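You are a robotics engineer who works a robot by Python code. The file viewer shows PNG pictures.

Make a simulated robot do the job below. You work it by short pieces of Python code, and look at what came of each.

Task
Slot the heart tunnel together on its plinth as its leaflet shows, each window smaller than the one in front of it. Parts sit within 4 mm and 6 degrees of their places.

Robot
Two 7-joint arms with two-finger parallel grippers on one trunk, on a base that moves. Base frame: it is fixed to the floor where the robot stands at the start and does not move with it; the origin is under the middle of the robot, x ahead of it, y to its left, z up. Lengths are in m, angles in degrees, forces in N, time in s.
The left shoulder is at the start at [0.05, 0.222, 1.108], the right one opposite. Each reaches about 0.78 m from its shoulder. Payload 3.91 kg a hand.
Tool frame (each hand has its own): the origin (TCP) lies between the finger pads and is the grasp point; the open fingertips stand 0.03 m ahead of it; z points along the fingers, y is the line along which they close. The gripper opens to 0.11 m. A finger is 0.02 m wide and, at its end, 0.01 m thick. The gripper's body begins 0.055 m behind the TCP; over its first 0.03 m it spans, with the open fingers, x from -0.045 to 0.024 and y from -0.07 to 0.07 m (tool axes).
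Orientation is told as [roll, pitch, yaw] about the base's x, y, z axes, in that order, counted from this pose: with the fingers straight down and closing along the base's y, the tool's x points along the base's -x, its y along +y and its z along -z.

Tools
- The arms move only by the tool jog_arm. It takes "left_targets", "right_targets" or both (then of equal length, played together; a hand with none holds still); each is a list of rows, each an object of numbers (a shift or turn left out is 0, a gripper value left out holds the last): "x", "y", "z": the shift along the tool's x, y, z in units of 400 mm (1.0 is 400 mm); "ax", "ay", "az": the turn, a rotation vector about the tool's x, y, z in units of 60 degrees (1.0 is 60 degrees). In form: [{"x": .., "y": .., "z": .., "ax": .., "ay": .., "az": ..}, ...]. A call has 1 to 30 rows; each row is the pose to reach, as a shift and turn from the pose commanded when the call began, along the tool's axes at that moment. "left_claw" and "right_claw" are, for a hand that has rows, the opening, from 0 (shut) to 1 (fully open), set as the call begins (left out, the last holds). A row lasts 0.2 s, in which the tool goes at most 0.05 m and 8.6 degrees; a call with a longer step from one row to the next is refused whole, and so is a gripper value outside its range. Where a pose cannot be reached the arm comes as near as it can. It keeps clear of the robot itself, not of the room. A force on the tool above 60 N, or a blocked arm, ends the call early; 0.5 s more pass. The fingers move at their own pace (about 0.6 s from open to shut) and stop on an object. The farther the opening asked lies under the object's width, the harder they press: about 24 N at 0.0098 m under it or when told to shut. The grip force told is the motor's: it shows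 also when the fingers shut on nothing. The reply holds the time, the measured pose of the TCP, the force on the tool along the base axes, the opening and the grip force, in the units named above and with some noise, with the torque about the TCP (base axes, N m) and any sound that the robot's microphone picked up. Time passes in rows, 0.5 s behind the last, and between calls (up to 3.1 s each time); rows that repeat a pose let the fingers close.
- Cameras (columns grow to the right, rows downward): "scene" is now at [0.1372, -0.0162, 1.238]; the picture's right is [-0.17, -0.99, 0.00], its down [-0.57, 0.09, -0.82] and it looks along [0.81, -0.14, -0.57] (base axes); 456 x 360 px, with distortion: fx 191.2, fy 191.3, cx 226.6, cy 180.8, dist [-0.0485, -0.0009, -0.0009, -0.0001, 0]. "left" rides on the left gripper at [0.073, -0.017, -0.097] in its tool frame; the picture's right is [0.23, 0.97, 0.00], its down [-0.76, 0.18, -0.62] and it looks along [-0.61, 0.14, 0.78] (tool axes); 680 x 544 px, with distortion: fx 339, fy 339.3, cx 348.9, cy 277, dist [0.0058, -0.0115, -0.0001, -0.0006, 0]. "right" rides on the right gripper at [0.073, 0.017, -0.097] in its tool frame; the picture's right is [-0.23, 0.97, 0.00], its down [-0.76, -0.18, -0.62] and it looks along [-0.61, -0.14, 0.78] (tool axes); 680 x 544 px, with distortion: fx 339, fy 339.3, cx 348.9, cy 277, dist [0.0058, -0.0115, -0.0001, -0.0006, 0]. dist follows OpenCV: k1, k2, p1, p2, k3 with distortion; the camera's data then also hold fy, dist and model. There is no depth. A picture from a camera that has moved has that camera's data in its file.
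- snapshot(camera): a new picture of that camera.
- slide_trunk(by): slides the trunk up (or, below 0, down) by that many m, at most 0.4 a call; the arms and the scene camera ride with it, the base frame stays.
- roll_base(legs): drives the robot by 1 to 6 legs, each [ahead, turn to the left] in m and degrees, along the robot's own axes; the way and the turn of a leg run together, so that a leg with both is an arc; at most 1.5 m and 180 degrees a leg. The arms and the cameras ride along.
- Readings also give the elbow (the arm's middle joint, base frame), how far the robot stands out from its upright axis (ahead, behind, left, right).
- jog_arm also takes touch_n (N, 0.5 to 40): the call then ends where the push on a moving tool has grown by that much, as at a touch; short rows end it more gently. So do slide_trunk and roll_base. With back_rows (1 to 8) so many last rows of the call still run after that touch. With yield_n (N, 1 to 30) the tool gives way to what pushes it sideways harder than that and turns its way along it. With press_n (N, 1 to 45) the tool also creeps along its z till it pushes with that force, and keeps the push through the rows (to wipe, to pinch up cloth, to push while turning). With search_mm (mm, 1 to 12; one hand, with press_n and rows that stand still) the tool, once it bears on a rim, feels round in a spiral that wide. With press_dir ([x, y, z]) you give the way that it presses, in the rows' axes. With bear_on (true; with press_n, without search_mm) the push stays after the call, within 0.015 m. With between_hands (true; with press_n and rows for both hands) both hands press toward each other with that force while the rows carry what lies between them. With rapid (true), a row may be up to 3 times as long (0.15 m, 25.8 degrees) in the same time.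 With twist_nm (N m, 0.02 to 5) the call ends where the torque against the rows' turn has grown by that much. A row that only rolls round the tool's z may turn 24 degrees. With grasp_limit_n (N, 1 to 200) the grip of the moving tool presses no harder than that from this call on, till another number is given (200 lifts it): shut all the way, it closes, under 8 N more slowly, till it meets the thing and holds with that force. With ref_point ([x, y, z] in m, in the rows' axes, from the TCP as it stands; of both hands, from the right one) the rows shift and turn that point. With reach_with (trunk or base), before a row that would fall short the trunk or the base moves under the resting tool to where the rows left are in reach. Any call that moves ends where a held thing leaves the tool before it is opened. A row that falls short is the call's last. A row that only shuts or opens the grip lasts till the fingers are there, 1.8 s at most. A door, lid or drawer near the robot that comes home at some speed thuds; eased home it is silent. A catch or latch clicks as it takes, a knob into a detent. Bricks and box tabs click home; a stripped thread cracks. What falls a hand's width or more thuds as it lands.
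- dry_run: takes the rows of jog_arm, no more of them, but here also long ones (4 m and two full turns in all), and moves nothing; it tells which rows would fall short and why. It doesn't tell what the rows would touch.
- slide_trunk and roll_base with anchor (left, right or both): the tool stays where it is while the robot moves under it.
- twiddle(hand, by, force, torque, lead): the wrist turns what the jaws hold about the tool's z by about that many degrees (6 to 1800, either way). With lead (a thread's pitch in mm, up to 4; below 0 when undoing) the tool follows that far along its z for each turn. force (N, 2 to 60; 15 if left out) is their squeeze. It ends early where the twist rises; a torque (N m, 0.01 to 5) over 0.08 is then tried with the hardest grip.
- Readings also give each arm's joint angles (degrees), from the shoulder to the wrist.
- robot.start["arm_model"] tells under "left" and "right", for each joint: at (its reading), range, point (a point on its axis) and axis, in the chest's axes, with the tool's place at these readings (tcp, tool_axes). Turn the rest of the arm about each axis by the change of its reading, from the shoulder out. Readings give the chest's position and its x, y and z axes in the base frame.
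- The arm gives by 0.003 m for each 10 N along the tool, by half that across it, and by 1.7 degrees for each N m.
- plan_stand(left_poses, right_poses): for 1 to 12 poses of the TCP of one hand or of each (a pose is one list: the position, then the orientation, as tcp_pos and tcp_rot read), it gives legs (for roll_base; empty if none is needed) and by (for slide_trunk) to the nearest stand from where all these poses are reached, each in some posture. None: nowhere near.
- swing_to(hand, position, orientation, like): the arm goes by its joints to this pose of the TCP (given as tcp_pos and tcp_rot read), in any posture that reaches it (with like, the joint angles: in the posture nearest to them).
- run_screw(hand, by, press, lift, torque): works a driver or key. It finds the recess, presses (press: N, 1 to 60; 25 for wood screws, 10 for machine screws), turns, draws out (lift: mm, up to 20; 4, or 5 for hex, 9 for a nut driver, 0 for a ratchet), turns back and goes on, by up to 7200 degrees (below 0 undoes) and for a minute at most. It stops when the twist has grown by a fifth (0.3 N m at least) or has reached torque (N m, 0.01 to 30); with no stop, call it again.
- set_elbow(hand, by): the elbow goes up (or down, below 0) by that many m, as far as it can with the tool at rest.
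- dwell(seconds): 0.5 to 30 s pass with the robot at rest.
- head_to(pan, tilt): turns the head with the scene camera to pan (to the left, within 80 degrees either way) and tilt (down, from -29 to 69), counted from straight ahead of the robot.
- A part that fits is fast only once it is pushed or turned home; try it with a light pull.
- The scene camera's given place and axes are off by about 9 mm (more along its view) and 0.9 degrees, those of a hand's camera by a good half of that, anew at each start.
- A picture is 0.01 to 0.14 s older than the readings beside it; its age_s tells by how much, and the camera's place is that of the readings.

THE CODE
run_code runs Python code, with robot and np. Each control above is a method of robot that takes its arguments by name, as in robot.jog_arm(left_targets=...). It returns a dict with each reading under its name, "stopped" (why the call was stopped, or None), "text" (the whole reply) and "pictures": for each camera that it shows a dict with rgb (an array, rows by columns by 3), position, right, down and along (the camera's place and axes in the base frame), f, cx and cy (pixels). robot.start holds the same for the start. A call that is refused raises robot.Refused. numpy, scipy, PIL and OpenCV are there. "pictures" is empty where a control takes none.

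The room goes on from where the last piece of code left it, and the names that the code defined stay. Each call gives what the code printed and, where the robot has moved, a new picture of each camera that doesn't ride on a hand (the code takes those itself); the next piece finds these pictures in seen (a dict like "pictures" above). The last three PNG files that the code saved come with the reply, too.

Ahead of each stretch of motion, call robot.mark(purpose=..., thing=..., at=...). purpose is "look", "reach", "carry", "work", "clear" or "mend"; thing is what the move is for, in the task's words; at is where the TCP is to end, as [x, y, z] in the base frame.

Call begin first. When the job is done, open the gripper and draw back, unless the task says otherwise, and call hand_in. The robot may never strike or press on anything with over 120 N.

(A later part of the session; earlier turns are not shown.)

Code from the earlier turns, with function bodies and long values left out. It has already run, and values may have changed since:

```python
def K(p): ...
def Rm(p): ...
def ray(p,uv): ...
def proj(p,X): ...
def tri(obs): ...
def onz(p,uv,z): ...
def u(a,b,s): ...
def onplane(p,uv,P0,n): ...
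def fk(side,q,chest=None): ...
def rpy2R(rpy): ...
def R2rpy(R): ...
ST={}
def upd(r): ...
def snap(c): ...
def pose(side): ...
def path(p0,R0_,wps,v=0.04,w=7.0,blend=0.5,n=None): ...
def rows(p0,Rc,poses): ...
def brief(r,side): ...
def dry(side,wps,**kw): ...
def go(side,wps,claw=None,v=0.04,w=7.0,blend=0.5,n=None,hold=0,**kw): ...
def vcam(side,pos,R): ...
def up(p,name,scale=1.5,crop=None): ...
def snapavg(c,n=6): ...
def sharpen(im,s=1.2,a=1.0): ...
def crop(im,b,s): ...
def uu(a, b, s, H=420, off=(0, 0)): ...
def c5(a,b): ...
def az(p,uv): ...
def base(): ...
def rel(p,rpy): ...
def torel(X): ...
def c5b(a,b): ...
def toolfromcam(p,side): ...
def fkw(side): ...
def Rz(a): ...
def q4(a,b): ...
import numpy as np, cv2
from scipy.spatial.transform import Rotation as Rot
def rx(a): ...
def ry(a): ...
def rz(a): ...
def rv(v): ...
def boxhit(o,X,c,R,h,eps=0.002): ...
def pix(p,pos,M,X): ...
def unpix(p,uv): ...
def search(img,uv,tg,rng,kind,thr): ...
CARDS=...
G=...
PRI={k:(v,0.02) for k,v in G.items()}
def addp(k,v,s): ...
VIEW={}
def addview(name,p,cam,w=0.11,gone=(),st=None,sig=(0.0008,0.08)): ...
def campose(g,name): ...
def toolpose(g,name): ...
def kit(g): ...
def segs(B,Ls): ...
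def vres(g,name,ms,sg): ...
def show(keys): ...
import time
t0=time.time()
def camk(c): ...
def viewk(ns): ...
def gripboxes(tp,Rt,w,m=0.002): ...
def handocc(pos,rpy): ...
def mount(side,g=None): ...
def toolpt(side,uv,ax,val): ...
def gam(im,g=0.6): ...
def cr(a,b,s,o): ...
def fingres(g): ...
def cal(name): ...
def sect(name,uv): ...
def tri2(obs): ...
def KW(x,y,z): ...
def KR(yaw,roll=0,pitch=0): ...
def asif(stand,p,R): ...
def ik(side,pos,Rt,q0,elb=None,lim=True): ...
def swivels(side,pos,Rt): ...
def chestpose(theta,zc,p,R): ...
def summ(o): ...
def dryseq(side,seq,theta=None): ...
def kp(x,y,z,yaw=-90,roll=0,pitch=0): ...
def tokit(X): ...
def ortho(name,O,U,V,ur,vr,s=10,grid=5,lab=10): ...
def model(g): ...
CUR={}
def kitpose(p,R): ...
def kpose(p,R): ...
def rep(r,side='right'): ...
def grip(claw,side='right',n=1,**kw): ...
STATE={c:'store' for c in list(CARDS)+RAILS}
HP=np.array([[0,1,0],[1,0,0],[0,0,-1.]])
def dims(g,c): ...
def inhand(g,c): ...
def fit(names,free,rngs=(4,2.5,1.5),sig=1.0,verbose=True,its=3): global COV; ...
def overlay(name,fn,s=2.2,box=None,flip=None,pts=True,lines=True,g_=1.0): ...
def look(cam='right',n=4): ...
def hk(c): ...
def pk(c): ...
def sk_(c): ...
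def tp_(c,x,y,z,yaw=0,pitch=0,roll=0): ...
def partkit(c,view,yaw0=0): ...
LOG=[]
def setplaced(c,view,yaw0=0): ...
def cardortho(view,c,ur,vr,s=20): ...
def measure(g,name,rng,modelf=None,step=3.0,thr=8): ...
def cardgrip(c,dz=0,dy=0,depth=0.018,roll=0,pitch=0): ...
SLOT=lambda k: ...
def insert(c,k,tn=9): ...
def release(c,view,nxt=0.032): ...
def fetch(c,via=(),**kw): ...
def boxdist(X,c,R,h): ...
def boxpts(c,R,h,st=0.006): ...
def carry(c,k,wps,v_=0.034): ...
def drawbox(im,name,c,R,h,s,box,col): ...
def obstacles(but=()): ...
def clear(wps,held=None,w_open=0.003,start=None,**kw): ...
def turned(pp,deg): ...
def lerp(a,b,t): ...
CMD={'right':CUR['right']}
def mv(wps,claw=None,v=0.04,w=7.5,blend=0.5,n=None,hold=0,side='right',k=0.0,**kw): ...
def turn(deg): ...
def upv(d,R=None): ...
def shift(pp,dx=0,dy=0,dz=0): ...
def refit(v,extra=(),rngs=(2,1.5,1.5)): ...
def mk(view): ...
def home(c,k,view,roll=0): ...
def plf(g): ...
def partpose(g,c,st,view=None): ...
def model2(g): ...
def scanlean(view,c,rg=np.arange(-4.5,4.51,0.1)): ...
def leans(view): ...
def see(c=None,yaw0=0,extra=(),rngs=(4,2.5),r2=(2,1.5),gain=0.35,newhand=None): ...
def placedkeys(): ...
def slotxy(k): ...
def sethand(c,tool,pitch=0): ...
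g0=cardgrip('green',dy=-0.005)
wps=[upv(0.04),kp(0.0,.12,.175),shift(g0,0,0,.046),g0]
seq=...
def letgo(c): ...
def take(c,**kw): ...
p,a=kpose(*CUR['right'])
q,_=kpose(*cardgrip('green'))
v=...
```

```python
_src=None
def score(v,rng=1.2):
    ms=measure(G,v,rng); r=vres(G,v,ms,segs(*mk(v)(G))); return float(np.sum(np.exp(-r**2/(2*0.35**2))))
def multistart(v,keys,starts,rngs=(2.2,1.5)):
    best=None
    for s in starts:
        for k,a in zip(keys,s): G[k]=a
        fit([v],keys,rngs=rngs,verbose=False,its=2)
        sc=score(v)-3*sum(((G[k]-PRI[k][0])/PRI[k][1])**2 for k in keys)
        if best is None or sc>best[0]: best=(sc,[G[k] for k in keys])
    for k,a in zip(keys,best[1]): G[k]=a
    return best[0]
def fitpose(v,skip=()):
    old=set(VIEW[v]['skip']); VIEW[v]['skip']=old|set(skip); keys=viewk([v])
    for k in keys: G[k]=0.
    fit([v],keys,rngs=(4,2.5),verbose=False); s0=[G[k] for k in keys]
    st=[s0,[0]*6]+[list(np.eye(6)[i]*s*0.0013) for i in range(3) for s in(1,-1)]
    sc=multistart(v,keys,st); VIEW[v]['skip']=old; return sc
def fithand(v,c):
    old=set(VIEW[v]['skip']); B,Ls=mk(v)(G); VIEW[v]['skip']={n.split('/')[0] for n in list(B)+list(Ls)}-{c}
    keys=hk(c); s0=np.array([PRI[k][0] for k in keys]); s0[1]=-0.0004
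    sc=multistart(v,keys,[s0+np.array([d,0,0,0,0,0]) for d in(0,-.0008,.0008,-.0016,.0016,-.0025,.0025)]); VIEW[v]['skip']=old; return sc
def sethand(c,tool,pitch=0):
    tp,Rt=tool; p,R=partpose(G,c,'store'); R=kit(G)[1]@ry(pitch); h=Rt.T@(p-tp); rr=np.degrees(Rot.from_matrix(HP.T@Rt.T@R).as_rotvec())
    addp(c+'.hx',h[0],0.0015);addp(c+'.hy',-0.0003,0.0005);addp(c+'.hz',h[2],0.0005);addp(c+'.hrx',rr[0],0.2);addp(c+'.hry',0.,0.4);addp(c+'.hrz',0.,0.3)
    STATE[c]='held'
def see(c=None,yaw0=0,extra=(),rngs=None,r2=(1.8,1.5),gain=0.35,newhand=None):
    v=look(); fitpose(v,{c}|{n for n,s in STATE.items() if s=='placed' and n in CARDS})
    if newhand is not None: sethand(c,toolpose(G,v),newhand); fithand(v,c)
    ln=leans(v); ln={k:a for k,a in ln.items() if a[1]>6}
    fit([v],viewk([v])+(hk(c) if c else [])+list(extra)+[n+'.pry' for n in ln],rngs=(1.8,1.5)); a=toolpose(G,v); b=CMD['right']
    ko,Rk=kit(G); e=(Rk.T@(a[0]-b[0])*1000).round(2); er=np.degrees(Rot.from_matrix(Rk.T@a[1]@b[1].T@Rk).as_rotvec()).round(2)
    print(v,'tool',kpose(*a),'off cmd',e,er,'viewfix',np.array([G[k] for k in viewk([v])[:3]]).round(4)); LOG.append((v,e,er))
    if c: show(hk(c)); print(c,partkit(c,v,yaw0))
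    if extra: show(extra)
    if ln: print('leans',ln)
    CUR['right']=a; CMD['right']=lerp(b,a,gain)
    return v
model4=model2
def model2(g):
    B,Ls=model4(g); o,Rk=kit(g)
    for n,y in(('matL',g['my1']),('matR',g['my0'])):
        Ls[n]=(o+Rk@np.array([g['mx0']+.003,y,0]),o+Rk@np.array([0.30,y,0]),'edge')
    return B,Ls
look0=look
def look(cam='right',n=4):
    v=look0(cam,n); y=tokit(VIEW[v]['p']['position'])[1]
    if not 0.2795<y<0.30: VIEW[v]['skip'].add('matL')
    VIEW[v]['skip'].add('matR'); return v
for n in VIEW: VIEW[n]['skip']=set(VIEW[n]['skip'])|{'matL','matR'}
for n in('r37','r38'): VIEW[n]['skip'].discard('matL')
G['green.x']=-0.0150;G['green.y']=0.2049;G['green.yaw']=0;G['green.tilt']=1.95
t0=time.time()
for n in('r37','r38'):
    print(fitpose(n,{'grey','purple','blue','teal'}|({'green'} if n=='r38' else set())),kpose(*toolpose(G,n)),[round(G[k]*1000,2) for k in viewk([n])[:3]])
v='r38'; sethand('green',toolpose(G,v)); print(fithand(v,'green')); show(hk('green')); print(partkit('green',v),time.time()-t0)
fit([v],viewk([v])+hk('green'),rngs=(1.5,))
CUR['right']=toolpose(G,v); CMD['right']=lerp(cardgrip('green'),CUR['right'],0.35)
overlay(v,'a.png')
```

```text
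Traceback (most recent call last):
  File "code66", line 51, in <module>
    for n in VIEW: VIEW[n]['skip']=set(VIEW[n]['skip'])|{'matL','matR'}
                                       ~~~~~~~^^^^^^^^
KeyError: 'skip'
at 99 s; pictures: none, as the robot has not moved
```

```python
for n in VIEW: VIEW[n]['skip']=set(VIEW[n].get('skip',()))|{'matL','matR'}
for n in('r37','r38'): VIEW[n]['skip'].discard('matL')
G['green.x']=-0.0150;G['green.y']=0.2049;G['green.yaw']=0;G['green.tilt']=1.95
t0=time.time()
for n in('r37','r38'):
    print(fitpose(n,{'grey','purple','blue','teal'}|({'green'} if n=='r38' else set())),kpose(*toolpose(G,n)),[round(G[k]*1000,2) for k in viewk([n])[:3]])
v='r38'; sethand('green',toolpose(G,v)); print(fithand(v,'green')); show(hk('green')); print(partkit('green',v),time.time()-t0)
fit([v],viewk([v])+hk('green'),rngs=(1.5,))
CUR['right']=toolpose(G,v); CMD['right']=lerp(cardgrip('green'),CUR['right'],0.35)
overlay(v,'a.png')
```

```text
385.6611592075899 (array([-15.02, 203.87, 120.74]), array([ -0.25,   0.21, -90.2 ])) [np.float64(-0.1), np.float64(0.93), np.float64(-1.82)]
325.0736796394706 (array([-15.51, 204.77, 121.57]), array([ -0.22,   0.04, -90.13])) [np.float64(-1.22), np.float64(-0.42), np.float64(-1.01)]
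123.5641666918435
green.hx=1.35(0.34)  green.hy=-0.31(0.22)  green.hz=121.55(0.49)  green.hrx=0.19(0.18)  green.hry=-0.00(0.11)  green.hrz=0.07(0.13)
(array([-15.9 , 205.64,   0.04]), array([-0.03,  0.04, -0.06])) 12.076658010482788
{'r38': (580, 0.1)}
at 99 s; pictures: a.png
```

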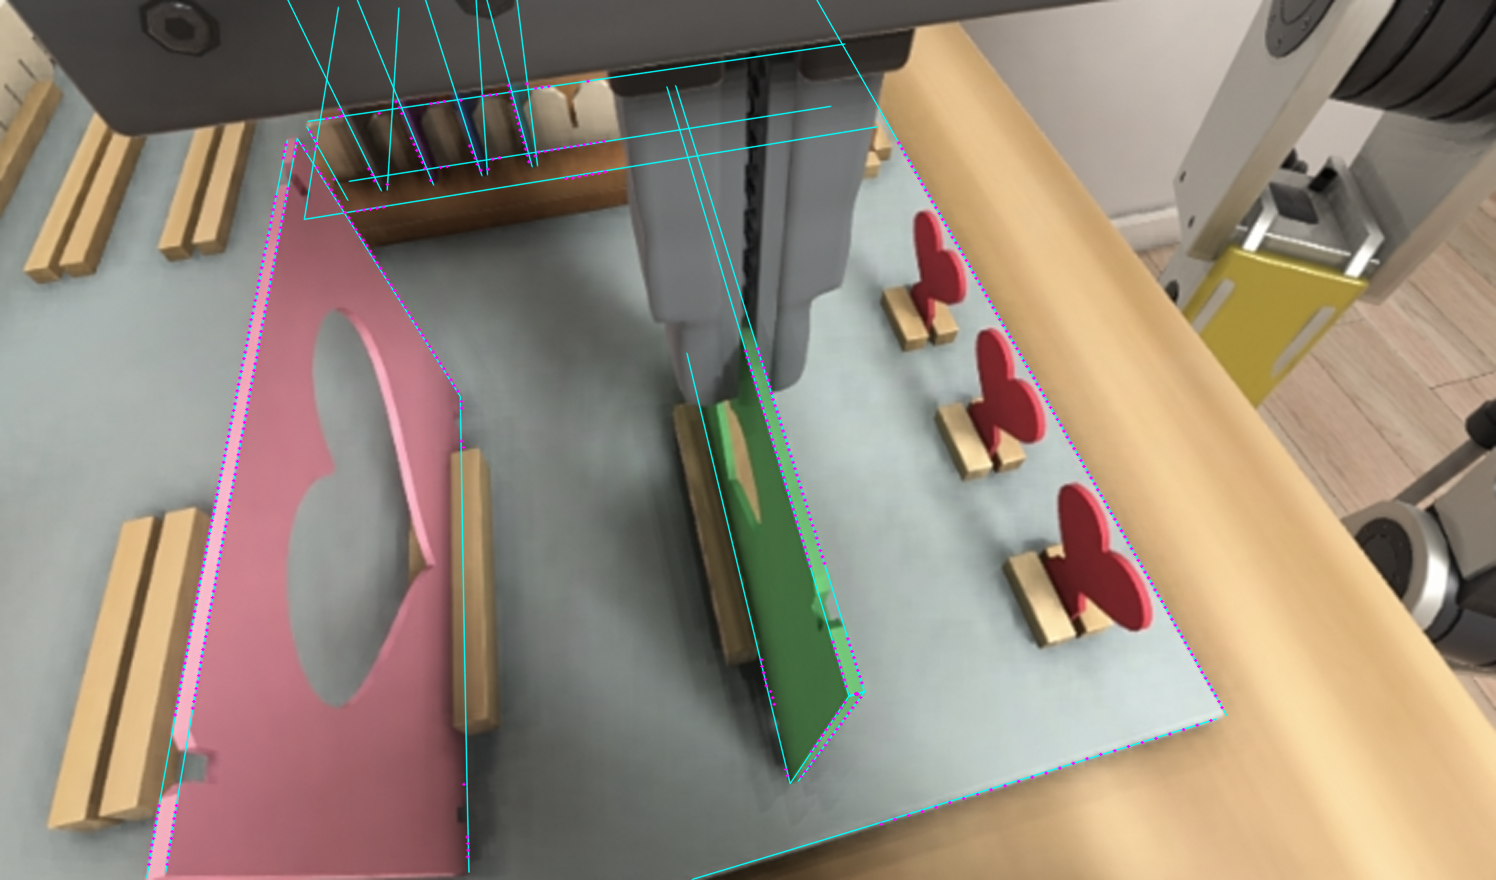

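```python
def mv(wps,claw=None,v=0.04,w=7.5,blend=0.5,n=None,hold=0,side='right',k=0.0,tail=(),**kw):
    """k: how much of the present tracking error is taken to persist; tail: slow last rows"""
    p0,Rc=lerp(CMD[side],CUR[side],k); ps=path(p0,Rc,wps,v,w,blend,n)+list(tail); ps+=[ps[-1]]*hold
    a={side+'_targets':rows(p0,Rc,ps)}
    if claw is not None: a[side+'_claw']=float(claw)
    r=upd(robot.jog_arm(**a,**kw)); rep(r,side); end=ps[-1]
    if r['stopped']:
        q=pose(side)[0]; allp=[(p0,Rc)]+ps
        end=min((lerp(a_,b_,t) for a_,b_ in zip(allp[:-1],allp[1:]) for t in np.linspace(0,1,21)),key=lambda e:np.linalg.norm(e[0]-q))
    c=CMD[side]; CMD[side]=(c[0]+c[1]@Rc.T@(end[0]-p0),c[1]@Rc.T@end[1]); CUR[side]=end
    return r
def carry(c,k,wps,v_=0.034):
    x,y,yw=slotxy(k); wps=list(wps)+[tp_(c,x,y,.054,yw)]
    clear(wps,c,v=v_,blend=0.7)
    robot.mark(purpose="carry",thing=c+" panel",at=tp_(c,x,y,0.020,yw)[0].tolist())
    r=mv(wps,v=v_,blend=0.7,tail=[tp_(c,x,y,z,yw) for z in(.048,.043,.037,.032,.031)])
    return see(c,extra=['rail1.px','rail2.px'])
def home(c,k,view):
    x,y,yw=slotxy(k); p,a=partkit(c,view)
    assert abs(p[0]-x*1000)<2.5 and abs(p[1]-y*1000)<4 and np.abs(a).max()<1.6 and p[2]<34 and ST['right_contact_force'][2]<6,(p,a)
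    r=mv([tp_(c,x,y,min(p[2]/1000,0.0295),yw),tp_(c,x,y,0.016,yw)],v=0.004,blend=0.2,k=0.7,touch_n=9)
    return see(c)
c='green';x,y,yw=slotxy(6)
v=carry(c,6,[tp_(c,-.015,.205,.05),tp_(c,-.012,.17,.072),tp_(c,x-.006,.015,.078,yw)],0.03)
overlay(v,'b.png',pts=False)
v=home(c,6,v)
overlay(v,'a.png',pts=False,lines=False)
```

```text
11 rows; near: {'part-rail2': (7.5, 10), 'part-rail1': (7.6, 10), 'part-teal': (15.2, 10), 'fing-teal': (15.8, 10), 'cam-mailer': (19.1, 0)}
t 102.3 stop None kit [  9.38  -2.1  150.68] [ -0.1    0.1  -89.71] F [ 0.2  0.5 -0.3] T [ 0.01 -0.    0.  ] w 0.001 g 24.4 q [50.2, 125.4, -86.6, 129.7, -91.3, 53.2, -29.5] elb [-0.12 -0.19  0.52] chest 1.2406
{'r39': (1521, 0.24)}
r39 tool (array([  9.58,  -1.1 , 150.58]), array([ -0.09,   0.03, -89.64])) off cmd [-0.12 -0.29 -1.97] [0.1  0.03 0.11] viewfix [-0.0003 -0.0007 -0.    ]
green.hx=1.28(0.25)  green.hy=-0.43(0.10)  green.hz=121.50(0.49)  green.hrx=0.13(0.13)  green.hry=0.06(0.06)  green.hrz=0.02(0.11)
green (array([ 9.08, -0.02, 29.08]), array([0.04, 0.09, 0.37]))
rail1.px=-0.05(0.11)  rail2.px=0.69(0.36)
leans {'purple': (0.7, 51), 'blue': (1.5, 46), 'grey': (0.3, 42), 'teal': (0.4, 57)}
t 104.0 stop stopped in row 5 (right hand): the force on the tool changed by as much as was asked; the commanded pose now lies on the row's line, as far along as the tool got kit [  8.68  -1.97 142.58] [ -0.1    0.1  -89.71] F [-0.4  0.4  0.2] T [ 0.02 -0.   -0.01] w 0.001 g 24.0 q [49.6, 124.2, -87.8, 129.3, -92.9, 51.6, -28.4] elb [-0.11 -0.19  0.51] chest 1.2404
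    ["stopped in row 5 (right hand): the force on the tool changed by as much as was asked; the commanded pose now lies on the row's line, as far along as the tool got"]
{'r40': (1505, 0.28)}
r40 tool (array([  9.28,  -0.88, 141.8 ]), array([ -0.02,   0.03, -89.71])) off cmd [-0.45 -0.14 -1.67] [ 0.17  0.1  -0.05] viewfix [0.0008 0.0001 0.0016]
green.hx=1.14(0.24)  green.hy=-0.80(0.15)  green.hz=121.49(0.49)  green.hrx=0.07(0.12)  green.hry=0.24(0.08)  green.hrz=-0.02(0.13)
green (array([ 8.42,  0.23, 20.3 ]), array([0.06, 0.27, 0.26]))
leans {'purple': (0.7, 51), 'blue': (-0.2, 42), 'grey': (0.2, 47), 'teal': (0.3, 57)}
at 104 s; pictures: scene, b.png, a.png
```

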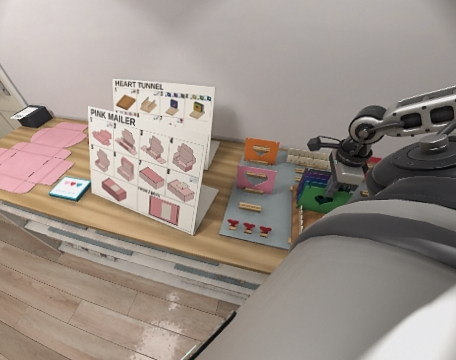

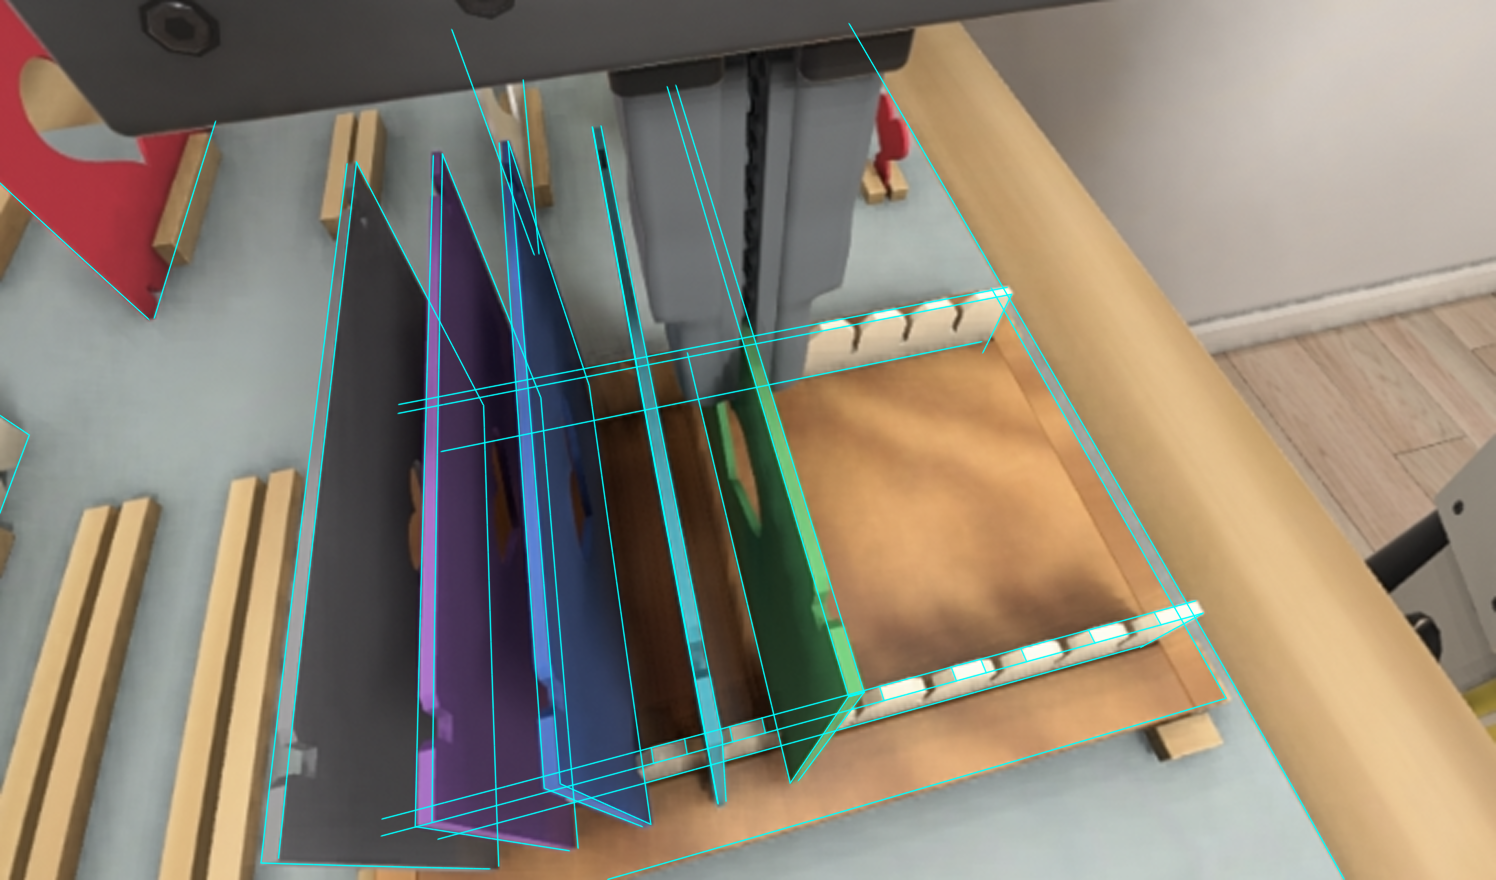

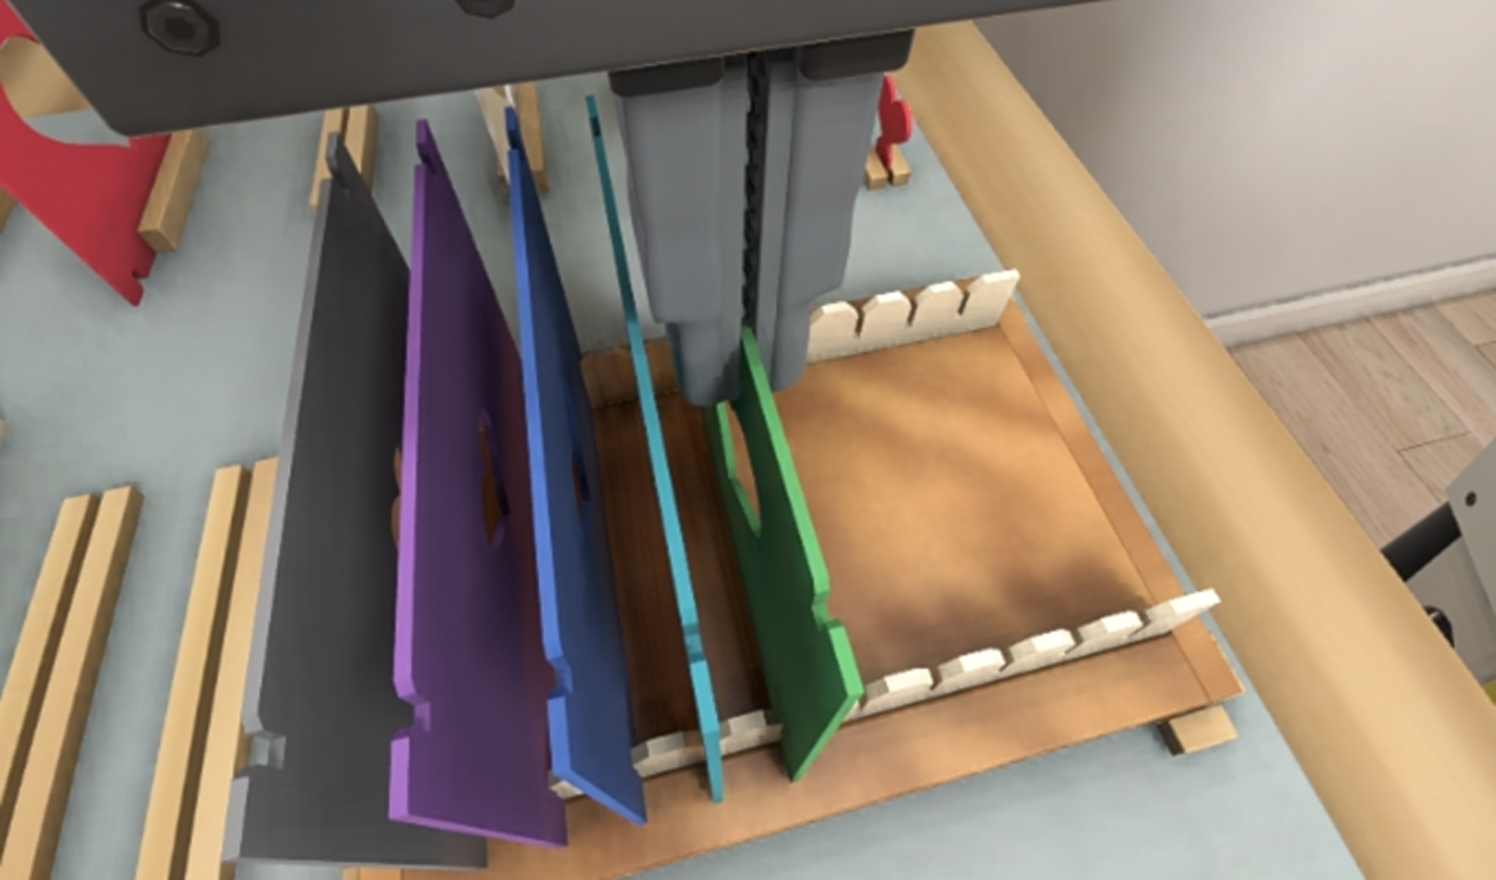

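```python
def carry(c,k,wps,v_=0.034):
    x,y,yw=slotxy(k); wps=list(wps)+[tp_(c,x,y,.055,yw)]
    clear(wps,c,v=v_,blend=0.7)
    robot.mark(purpose="carry",thing=c+" panel",at=tp_(c,x,y,0.020,yw)[0].tolist())
    r=mv(wps,v=v_,blend=0.7,tail=[tp_(c,x,y,z,yw) for z in(.049,.044,.038,.034,.0325)])
    return see(c,extra=['rail1.px','rail2.px'])
def home(c,k,view):
    x,y,yw=slotxy(k); p,a=partkit(c,view)
    assert abs(p[0]-x*1000)<2.5 and abs(p[1]-y*1000)<4 and np.abs(a).max()<1.6 and p[2]<36 and ST['right_contact_force'][2]<6,(p,a)
    r=mv([tp_(c,x,y,min(p[2]/1000,0.030),yw),tp_(c,x,y,0.016,yw)],v=0.004,blend=0.2,k=0.7,touch_n=9)
    return see(c)
def setplaced2(c,v):
    setplaced(c,v); o,R=plf(G); X=R.T@(KW(G[c+'.px'],G[c+'.py'],G[c+'.pz'])-o)
    for i,k in enumerate('xyz'): addp(c+'.p'+k,X[i],0.0005)
    addp(c+'.prz',G[c+'.prz']-G['pl.dyaw'],0.3)
setplaced2('green',v)
seq=[upv(.04),cardgrip('yellow',.046),cardgrip('yellow'),cardgrip('yellow',.07),kp(-.015,0,.19),kp(-.009,0,.14),kp(-.009,0,.18),cardgrip('orange',.046),cardgrip('orange'),cardgrip('orange',.15)]
p0,Rc=pose('right'); d=robot.dry_run(right_targets=rows(p0,Rc,seq)); print(d['text'])
if 'every row' in d['text']:
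    letgo('green')
    v=fetch('yellow',via=[kp(0.0,-.12,.177)])
    overlay(v,'a.png',pts=False)
    p,a=kpose(*CUR['right']); q,_=kpose(*cardgrip('yellow'))
    if np.abs(p-q).max()<4:
        v=take('yellow'); overlay(v,'b.png',pts=False)
```

```text
every row is in reach
t 104.6 stop None kit [  8.58  -1.97 142.58] [ -0.     0.1  -89.71] F [0.4 0.2 0.1] T [-0.02  0.01 -0.03] w 0.0079 g 0.0 q [49.6, 124.2, -87.8, 129.3, -92.9, 51.6, -28.4] elb [-0.11 -0.19  0.51] chest 1.2406
t 105.6 stop None kit [  7.78   0.27 178.68] [ -0.     0.   -89.71] F [-0.3 -0.1  0.4] T [-0.04  0.01 -0.03] w 0.0079 g 0.0 q [50.5, 129.0, -81.9, 131.5, -86.8, 56.7, -31.6] elb [-0.14 -0.2   0.52] chest 1.2406
t 107.7 stop None kit [ -16.39 -207.04  120.68] [ -0.     0.1  -89.71] F [-0.7  0.4  0.3] T [ 0.04 -0.04  0.01] w 0.0239 g 0.1 q [51.3, 139.4, -115.1, 109.6, -68.5, 35.2, -83.1] elb [-0.19 -0.21  0.54] chest 1.2416
{'r41': (421, 0.17)}
r41 tool (array([ -16.48, -205.24,  122.18]), array([ -0.07,   0.06, -89.71])) off cmd [-1.97  0.51  0.18] [-0.07  0.06  0.29] viewfix [-0.0006  0.0014  0.0012]
yellow.x=-14.30(0.38)  yellow.y=-205.05(0.57)  yellow.yaw=-0.04(0.10)  yellow.tilt=1.86(0.17)
t 108.4 stop None kit [ -13.63 -205.76  120.68] [ -0.1    0.3  -90.31] F [-2.3 -0.6  2.8] T [-0.05  0.18  0.06] w 0.0011 g 23.8 q [51.2, 138.9, -114.7, 109.1, -68.1, 35.6, -82.6] elb [-0.19 -0.21  0.54] chest 1.2417
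{'r42': (451, 0.1)}
r42 tool (array([ -12.8 , -207.14,  119.16]), array([  0.02,   0.25, -90.16])) off cmd [ 0.31 -1.85 -2.76] [-0.01  0.27 -0.03] viewfix [-0.0003 -0.0009 -0.0013]
yellow.hx=1.11(0.24)  yellow.hy=-0.65(0.21)  yellow.hz=119.05(0.49)  yellow.hrx=0.07(0.12)  yellow.hry=0.32(0.10)  yellow.hrz=0.15(0.12)
yellow (array([ -13.96, -205.98,    0.12]), array([ 0.09,  0.57, -0.02]))
at 108 s; pictures: scene, a.png, b.png
```

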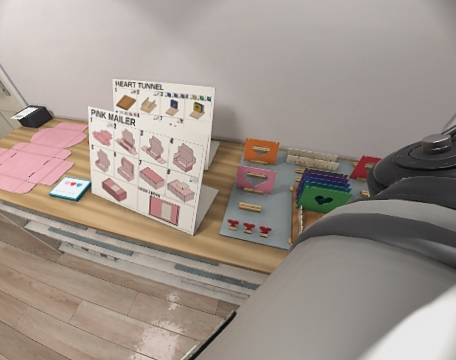

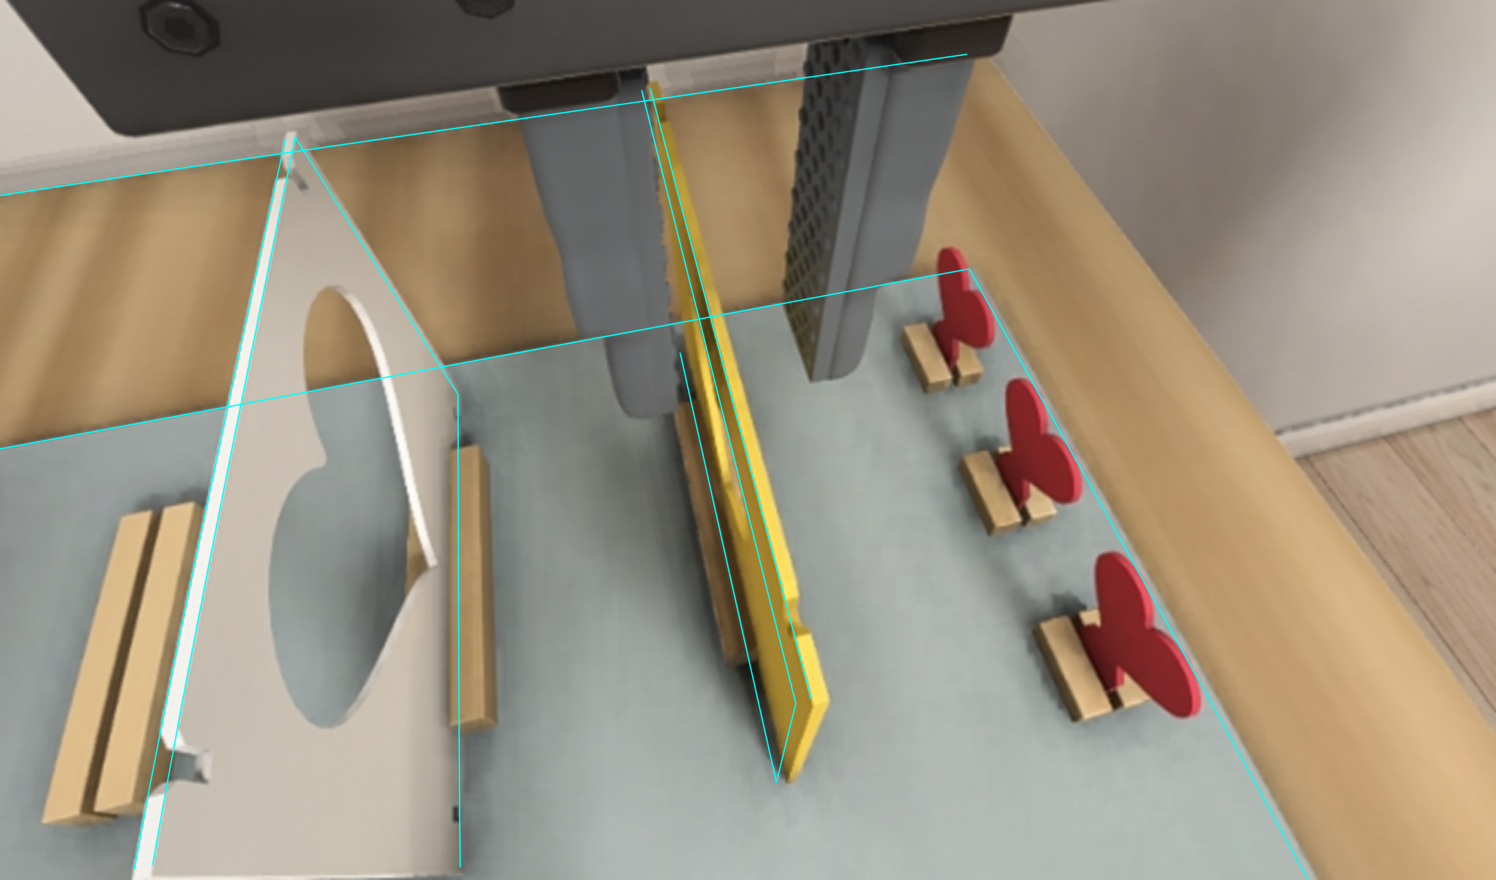

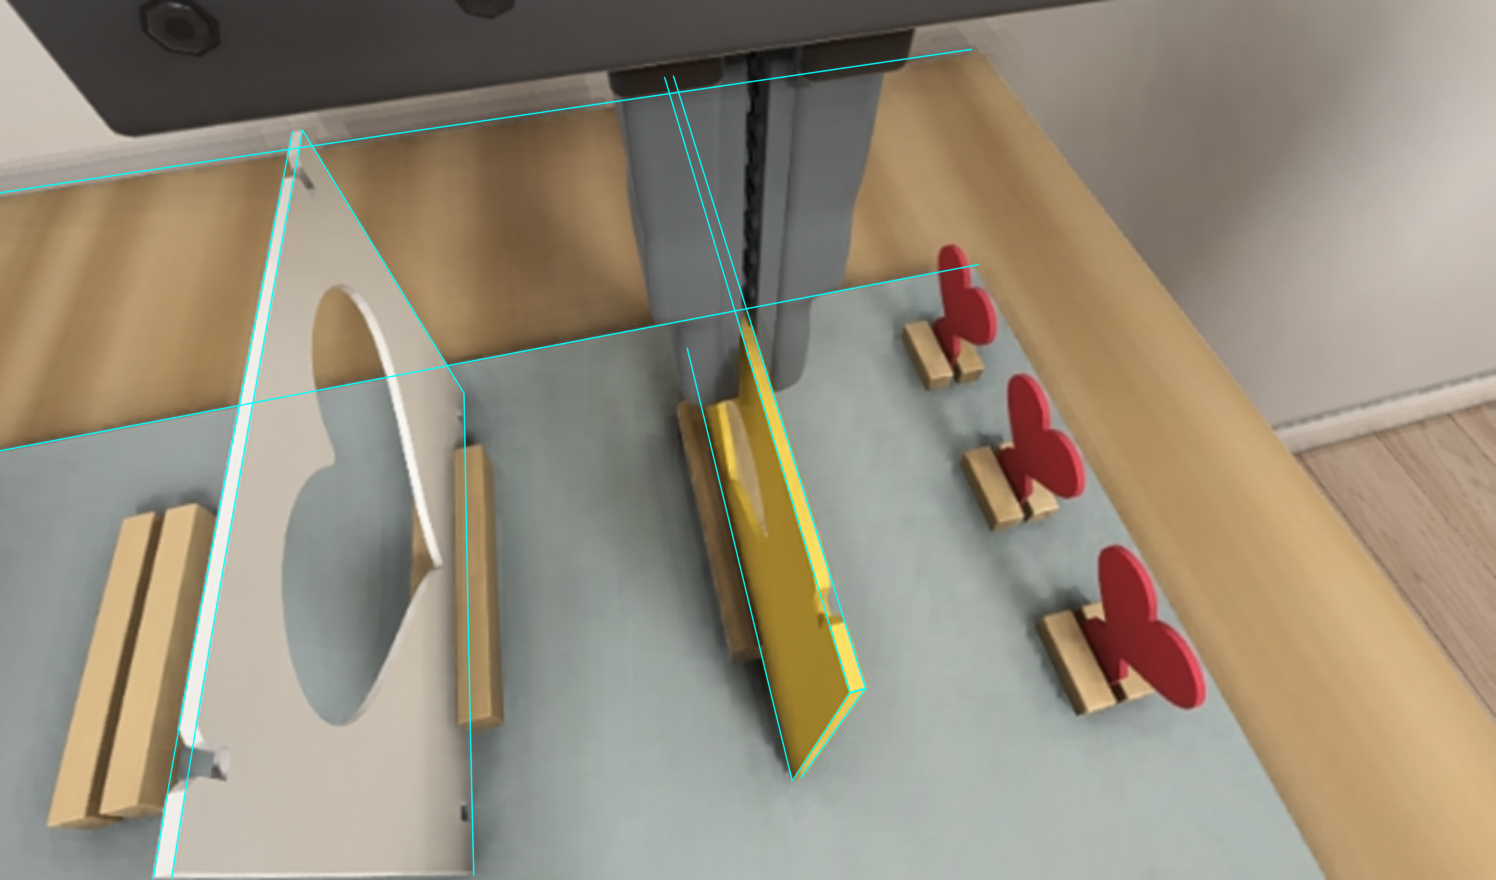

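```python
c='yellow';x,y,yw=slotxy(5)
G[c+'.hz']=0.1202;PRI[c+'.hz']=(0.1202,0.001); G[c+'.hy']=-0.0004; G[c+'.hry']=0.05
CMD['right']=lerp(CMD['right'],pose('right'),0.4); print(kpose(*CMD['right']))
v=carry(c,5,[tp_(c,-.014,-.2055,.05),tp_(c,-.014,-.17,.072),tp_(c,x-.005,-.015,.078,yw)],0.03)
overlay(v,'b.png',pts=False)
v=home(c,5,v)
overlay(v,'a.png',pts=False,lines=False)
```

```text
(array([ -13.25, -205.87,  120.84]), array([ -0.02,   0.16, -90.21]))
11 rows; near: {'part-rail1': (8.5, 10), 'part-rail2': (8.5, 10), 'part-green': (15.1, 10), 'fing-green': (15.6, 10)}
t 112.0 stop None kit [ -8.76  -0.37 151.98] [ -0.1    0.1  -89.81] F [-0.3 -0.6 -0.3] T [-0.02  0.02  0.01] w 0.0011 g 23.9 q [3.4, 134.6, -66.3, 133.6, -77.9, 20.5, -30.4] elb [-0.08 -0.08  0.61] chest 1.2412
{'r43': (1676, 0.3)}
r43 tool (array([ -8.66,  -0.48, 151.02]), array([ -0.15,  -0.09, -89.66])) off cmd [-0.31  0.39 -1.69] [-0.07 -0.04  0.08] viewfix [ 0.0006 -0.0006  0.0004]
yellow.hx=1.01(0.24)  yellow.hy=-0.41(0.12)  yellow.hz=119.73(0.93)  yellow.hrx=0.08(0.12)  yellow.hry=0.10(0.07)  yellow.hrz=0.03(0.11)
yellow (array([-8.9 ,  0.21, 31.28]), array([-0.07,  0.01,  0.37]))
rail1.px=-0.19(0.13)  rail2.px=0.66(0.37)
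leans {'green': (1.7, 43), 'purple': (0.9, 10), 'blue': (1.3, 49), 'grey': (0.1, 8), 'teal': (1.1, 13)}
t 113.9 stop stopped in row 6 (right hand): the force on the tool changed by as much as was asked; the commanded pose now lies on the row's line, as far along as the tool got kit [ -9.88  -0.72 139.38] [  0.1   -0.1  -89.71] F [0.1 0.8 1.2] T [-0.04  0.08  0.  ] w 0.0011 g 23.6 q [0.4, 132.9, -65.8, 132.9, -81.9, 18.0, -26.3] elb [-0.07 -0.07  0.6 ] chest 1.2412
    ["stopped in row 6 (right hand): the force on the tool changed by as much as was asked; the commanded pose now lies on the row's line, as far along as the tool got"]
{'r44': (1701, 0.29)}
r44 tool (array([ -8.65,  -0.73, 139.82]), array([  0.16,  -0.2 , -89.68])) off cmd [-0.26  0.2  -0.29] [ 0.2  -0.11 -0.06] viewfix [-0.0016 -0.0013  0.0007]
yellow.hx=0.73(0.23)  yellow.hy=-0.74(0.13)  yellow.hz=119.79(0.94)  yellow.hrx=-0.08(0.12)  yellow.hry=0.27(0.08)  yellow.hrz=-0.01(0.11)
yellow (array([-8.98,  0.31, 20.04]), array([0.07, 0.07, 0.31]))
leans {'green': (2.0, 44), 'purple': (2.3, 55), 'blue': (1.6, 52), 'grey': (1.8, 12), 'teal': (1.9, 52)}
at 114 s; pictures: scene, b.png, a.png
```

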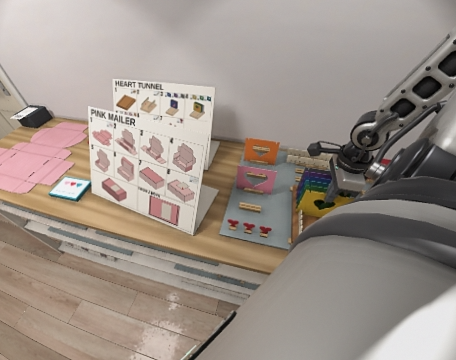

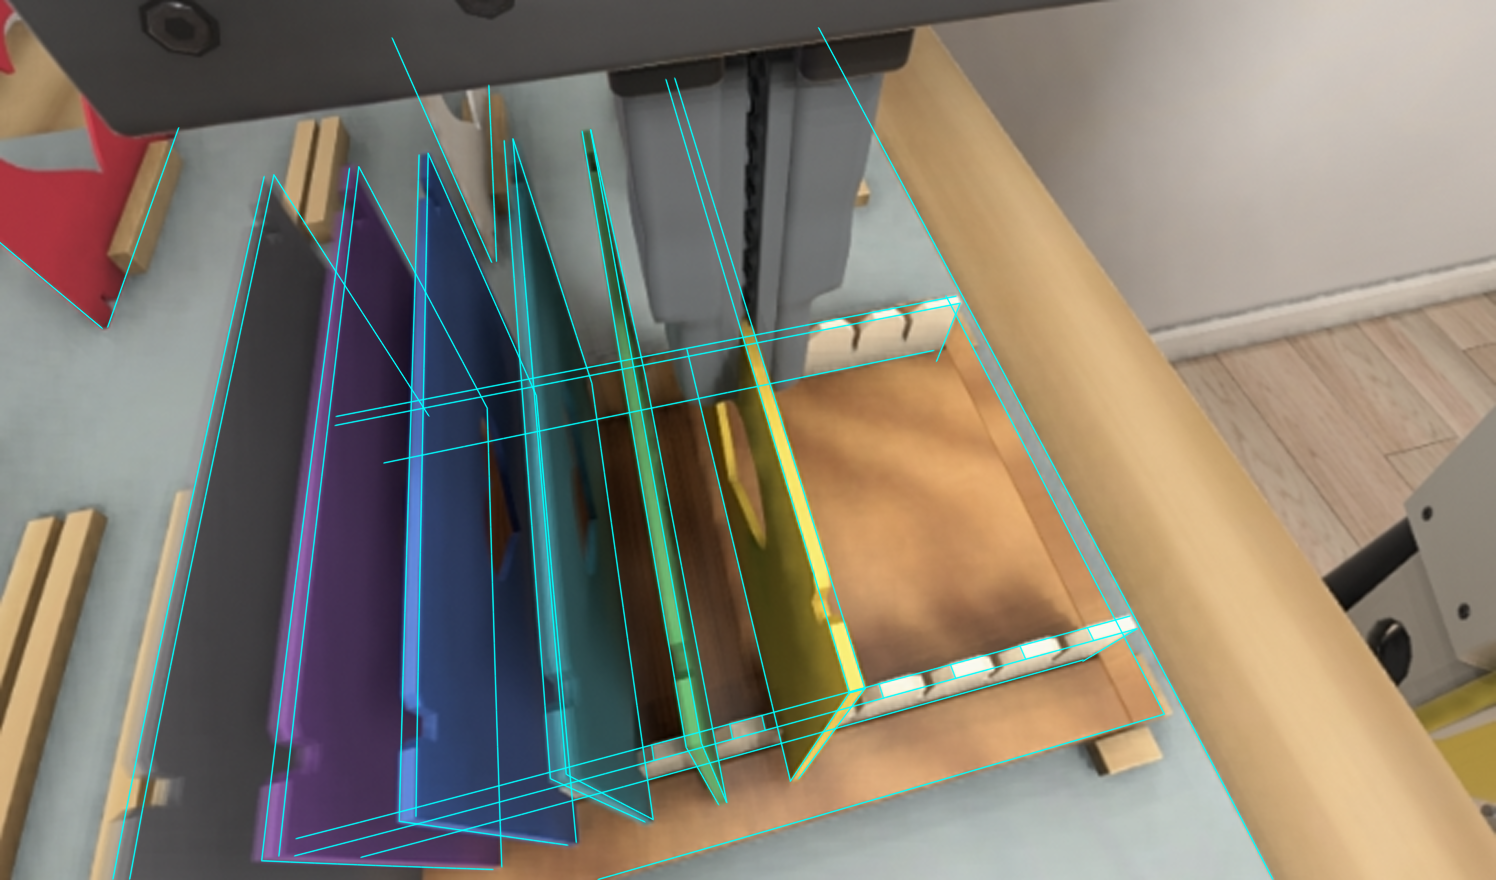

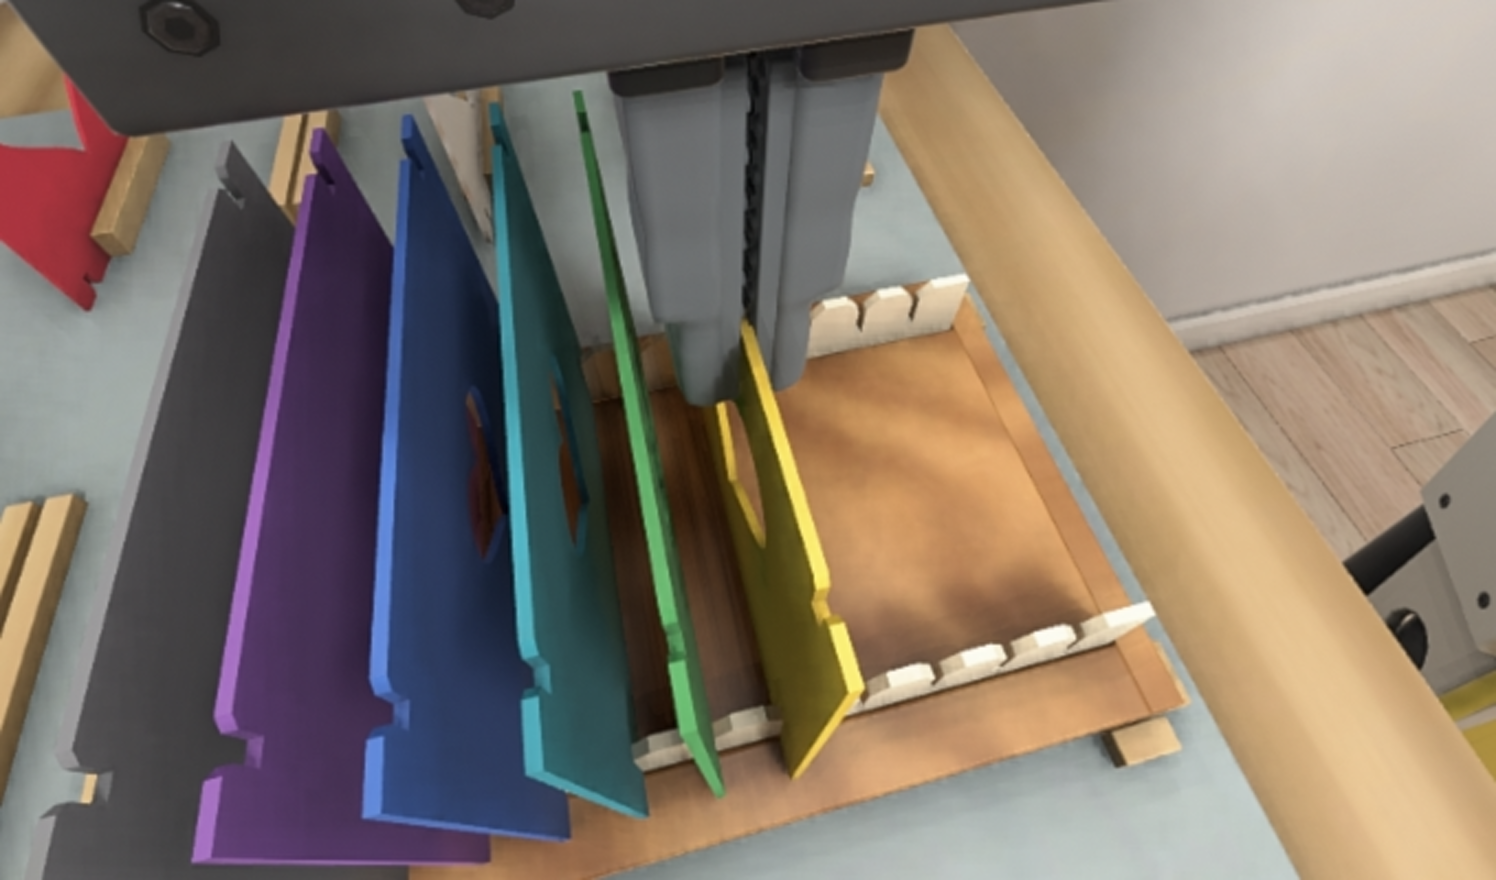

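```python
setplaced2('yellow',v)
seq=[upv(.04),kp(.1,.12,.18),cardgrip('orange',.046),cardgrip('orange'),cardgrip('orange',.15)]
p0,Rc=pose('right'); d=robot.dry_run(right_targets=rows(p0,Rc,seq)); print(d['text'])
def fetch(c,via=(),**kw):
    robot.mark(purpose="reach",thing=c+" panel",at=cardgrip(c,**kw)[0].tolist())
    r=mv(list(via)+[cardgrip(c,0.046,**kw),cardgrip(c,**kw)],claw=0.22,v=0.034,w=8,blend=0.6,hold=1)
    return see()
if 'every row' in d['text']:
    letgo('yellow')
    v=fetch('orange',via=[kp(.1,.11,.18)])
    overlay(v,'a.png',pts=False)
    p,a=kpose(*CUR['right']); q,_=kpose(*cardgrip('orange'))
    if np.abs(p-q).max()<4:
        v=take('orange'); overlay(v,'b.png',pts=False)
```

```text
every row is in reach
t 114.4 stop None kit [ -6.75  -0.16 139.98] [ -0.     0.   -89.71] F [ 0.3 -0.1  0.1] T [-0.02  0.03  0.02] w 0.008 g 0.0 q [0.7, 132.6, -65.6, 132.6, -81.3, 18.6, -27.0] elb [-0.07 -0.07  0.6 ] chest 1.2413
t 115.3 stop None kit [ -8.22   0.5  178.38] [ -0.     0.   -89.71] F [-0.4  0.4 -0.3] T [-0.01  0.01  0.02] w 0.008 g 0.1 q [10.1, 138.7, -67.5, 134.9, -70.3, 25.9, -38.2] elb [-0.1  -0.09  0.62] chest 1.2413
t 118.3 stop None kit [216.79 204.16 123.58] [ -0.     0.   -89.71] F [ 0.3 -0.  -0.1] T [0.   0.02 0.  ] w 0.024 g 0.1 q [-64.0, 124.6, 17.8, 66.8, -49.9, 54.0, -46.6] elb [0.03 0.05 0.47] chest 1.2403
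{'r45': (531, 0.21)}
r45 tool (array([216.84, 204.76, 122.79]), array([ -0.04,   0.02, -89.76])) off cmd [ 3.19 -0.35  0.79] [-0.04  0.02  0.24] viewfix [ 0.0003 -0.0001 -0.0002]
t 119.0 stop None kit [213.28 204.02 122.68] [ -0.    -0.1  -90.31] F [ 0.6  0.6 -0.1] T [ 0.02 -0.05  0.  ] w 0.0009 g 23.4 q [-63.2, 124.6, 17.2, 68.1, -50.3, 53.5, -45.2] elb [0.03 0.05 0.47] chest 1.2403
{'r46': (493, 0.15)}
r46 tool (array([213.16, 205.34, 122.88]), array([  0.14,  -0.11, -90.29])) off cmd [0.96 0.06 1.24] [ 0.12 -0.1  -0.18] viewfix [-0.0004  0.0004  0.    ]
orange.hx=0.16(0.24)  orange.hy=-0.40(0.21)  orange.hz=122.96(0.49)  orange.hrx=-0.09(0.12)  orange.hry=0.11(0.10)  orange.hrz=0.11(0.13)
orange (array([213.  , 205.8 ,  -0.06]), array([ 0.05, -0.  , -0.18]))
at 119 s; pictures: scene, a.png, b.png
```

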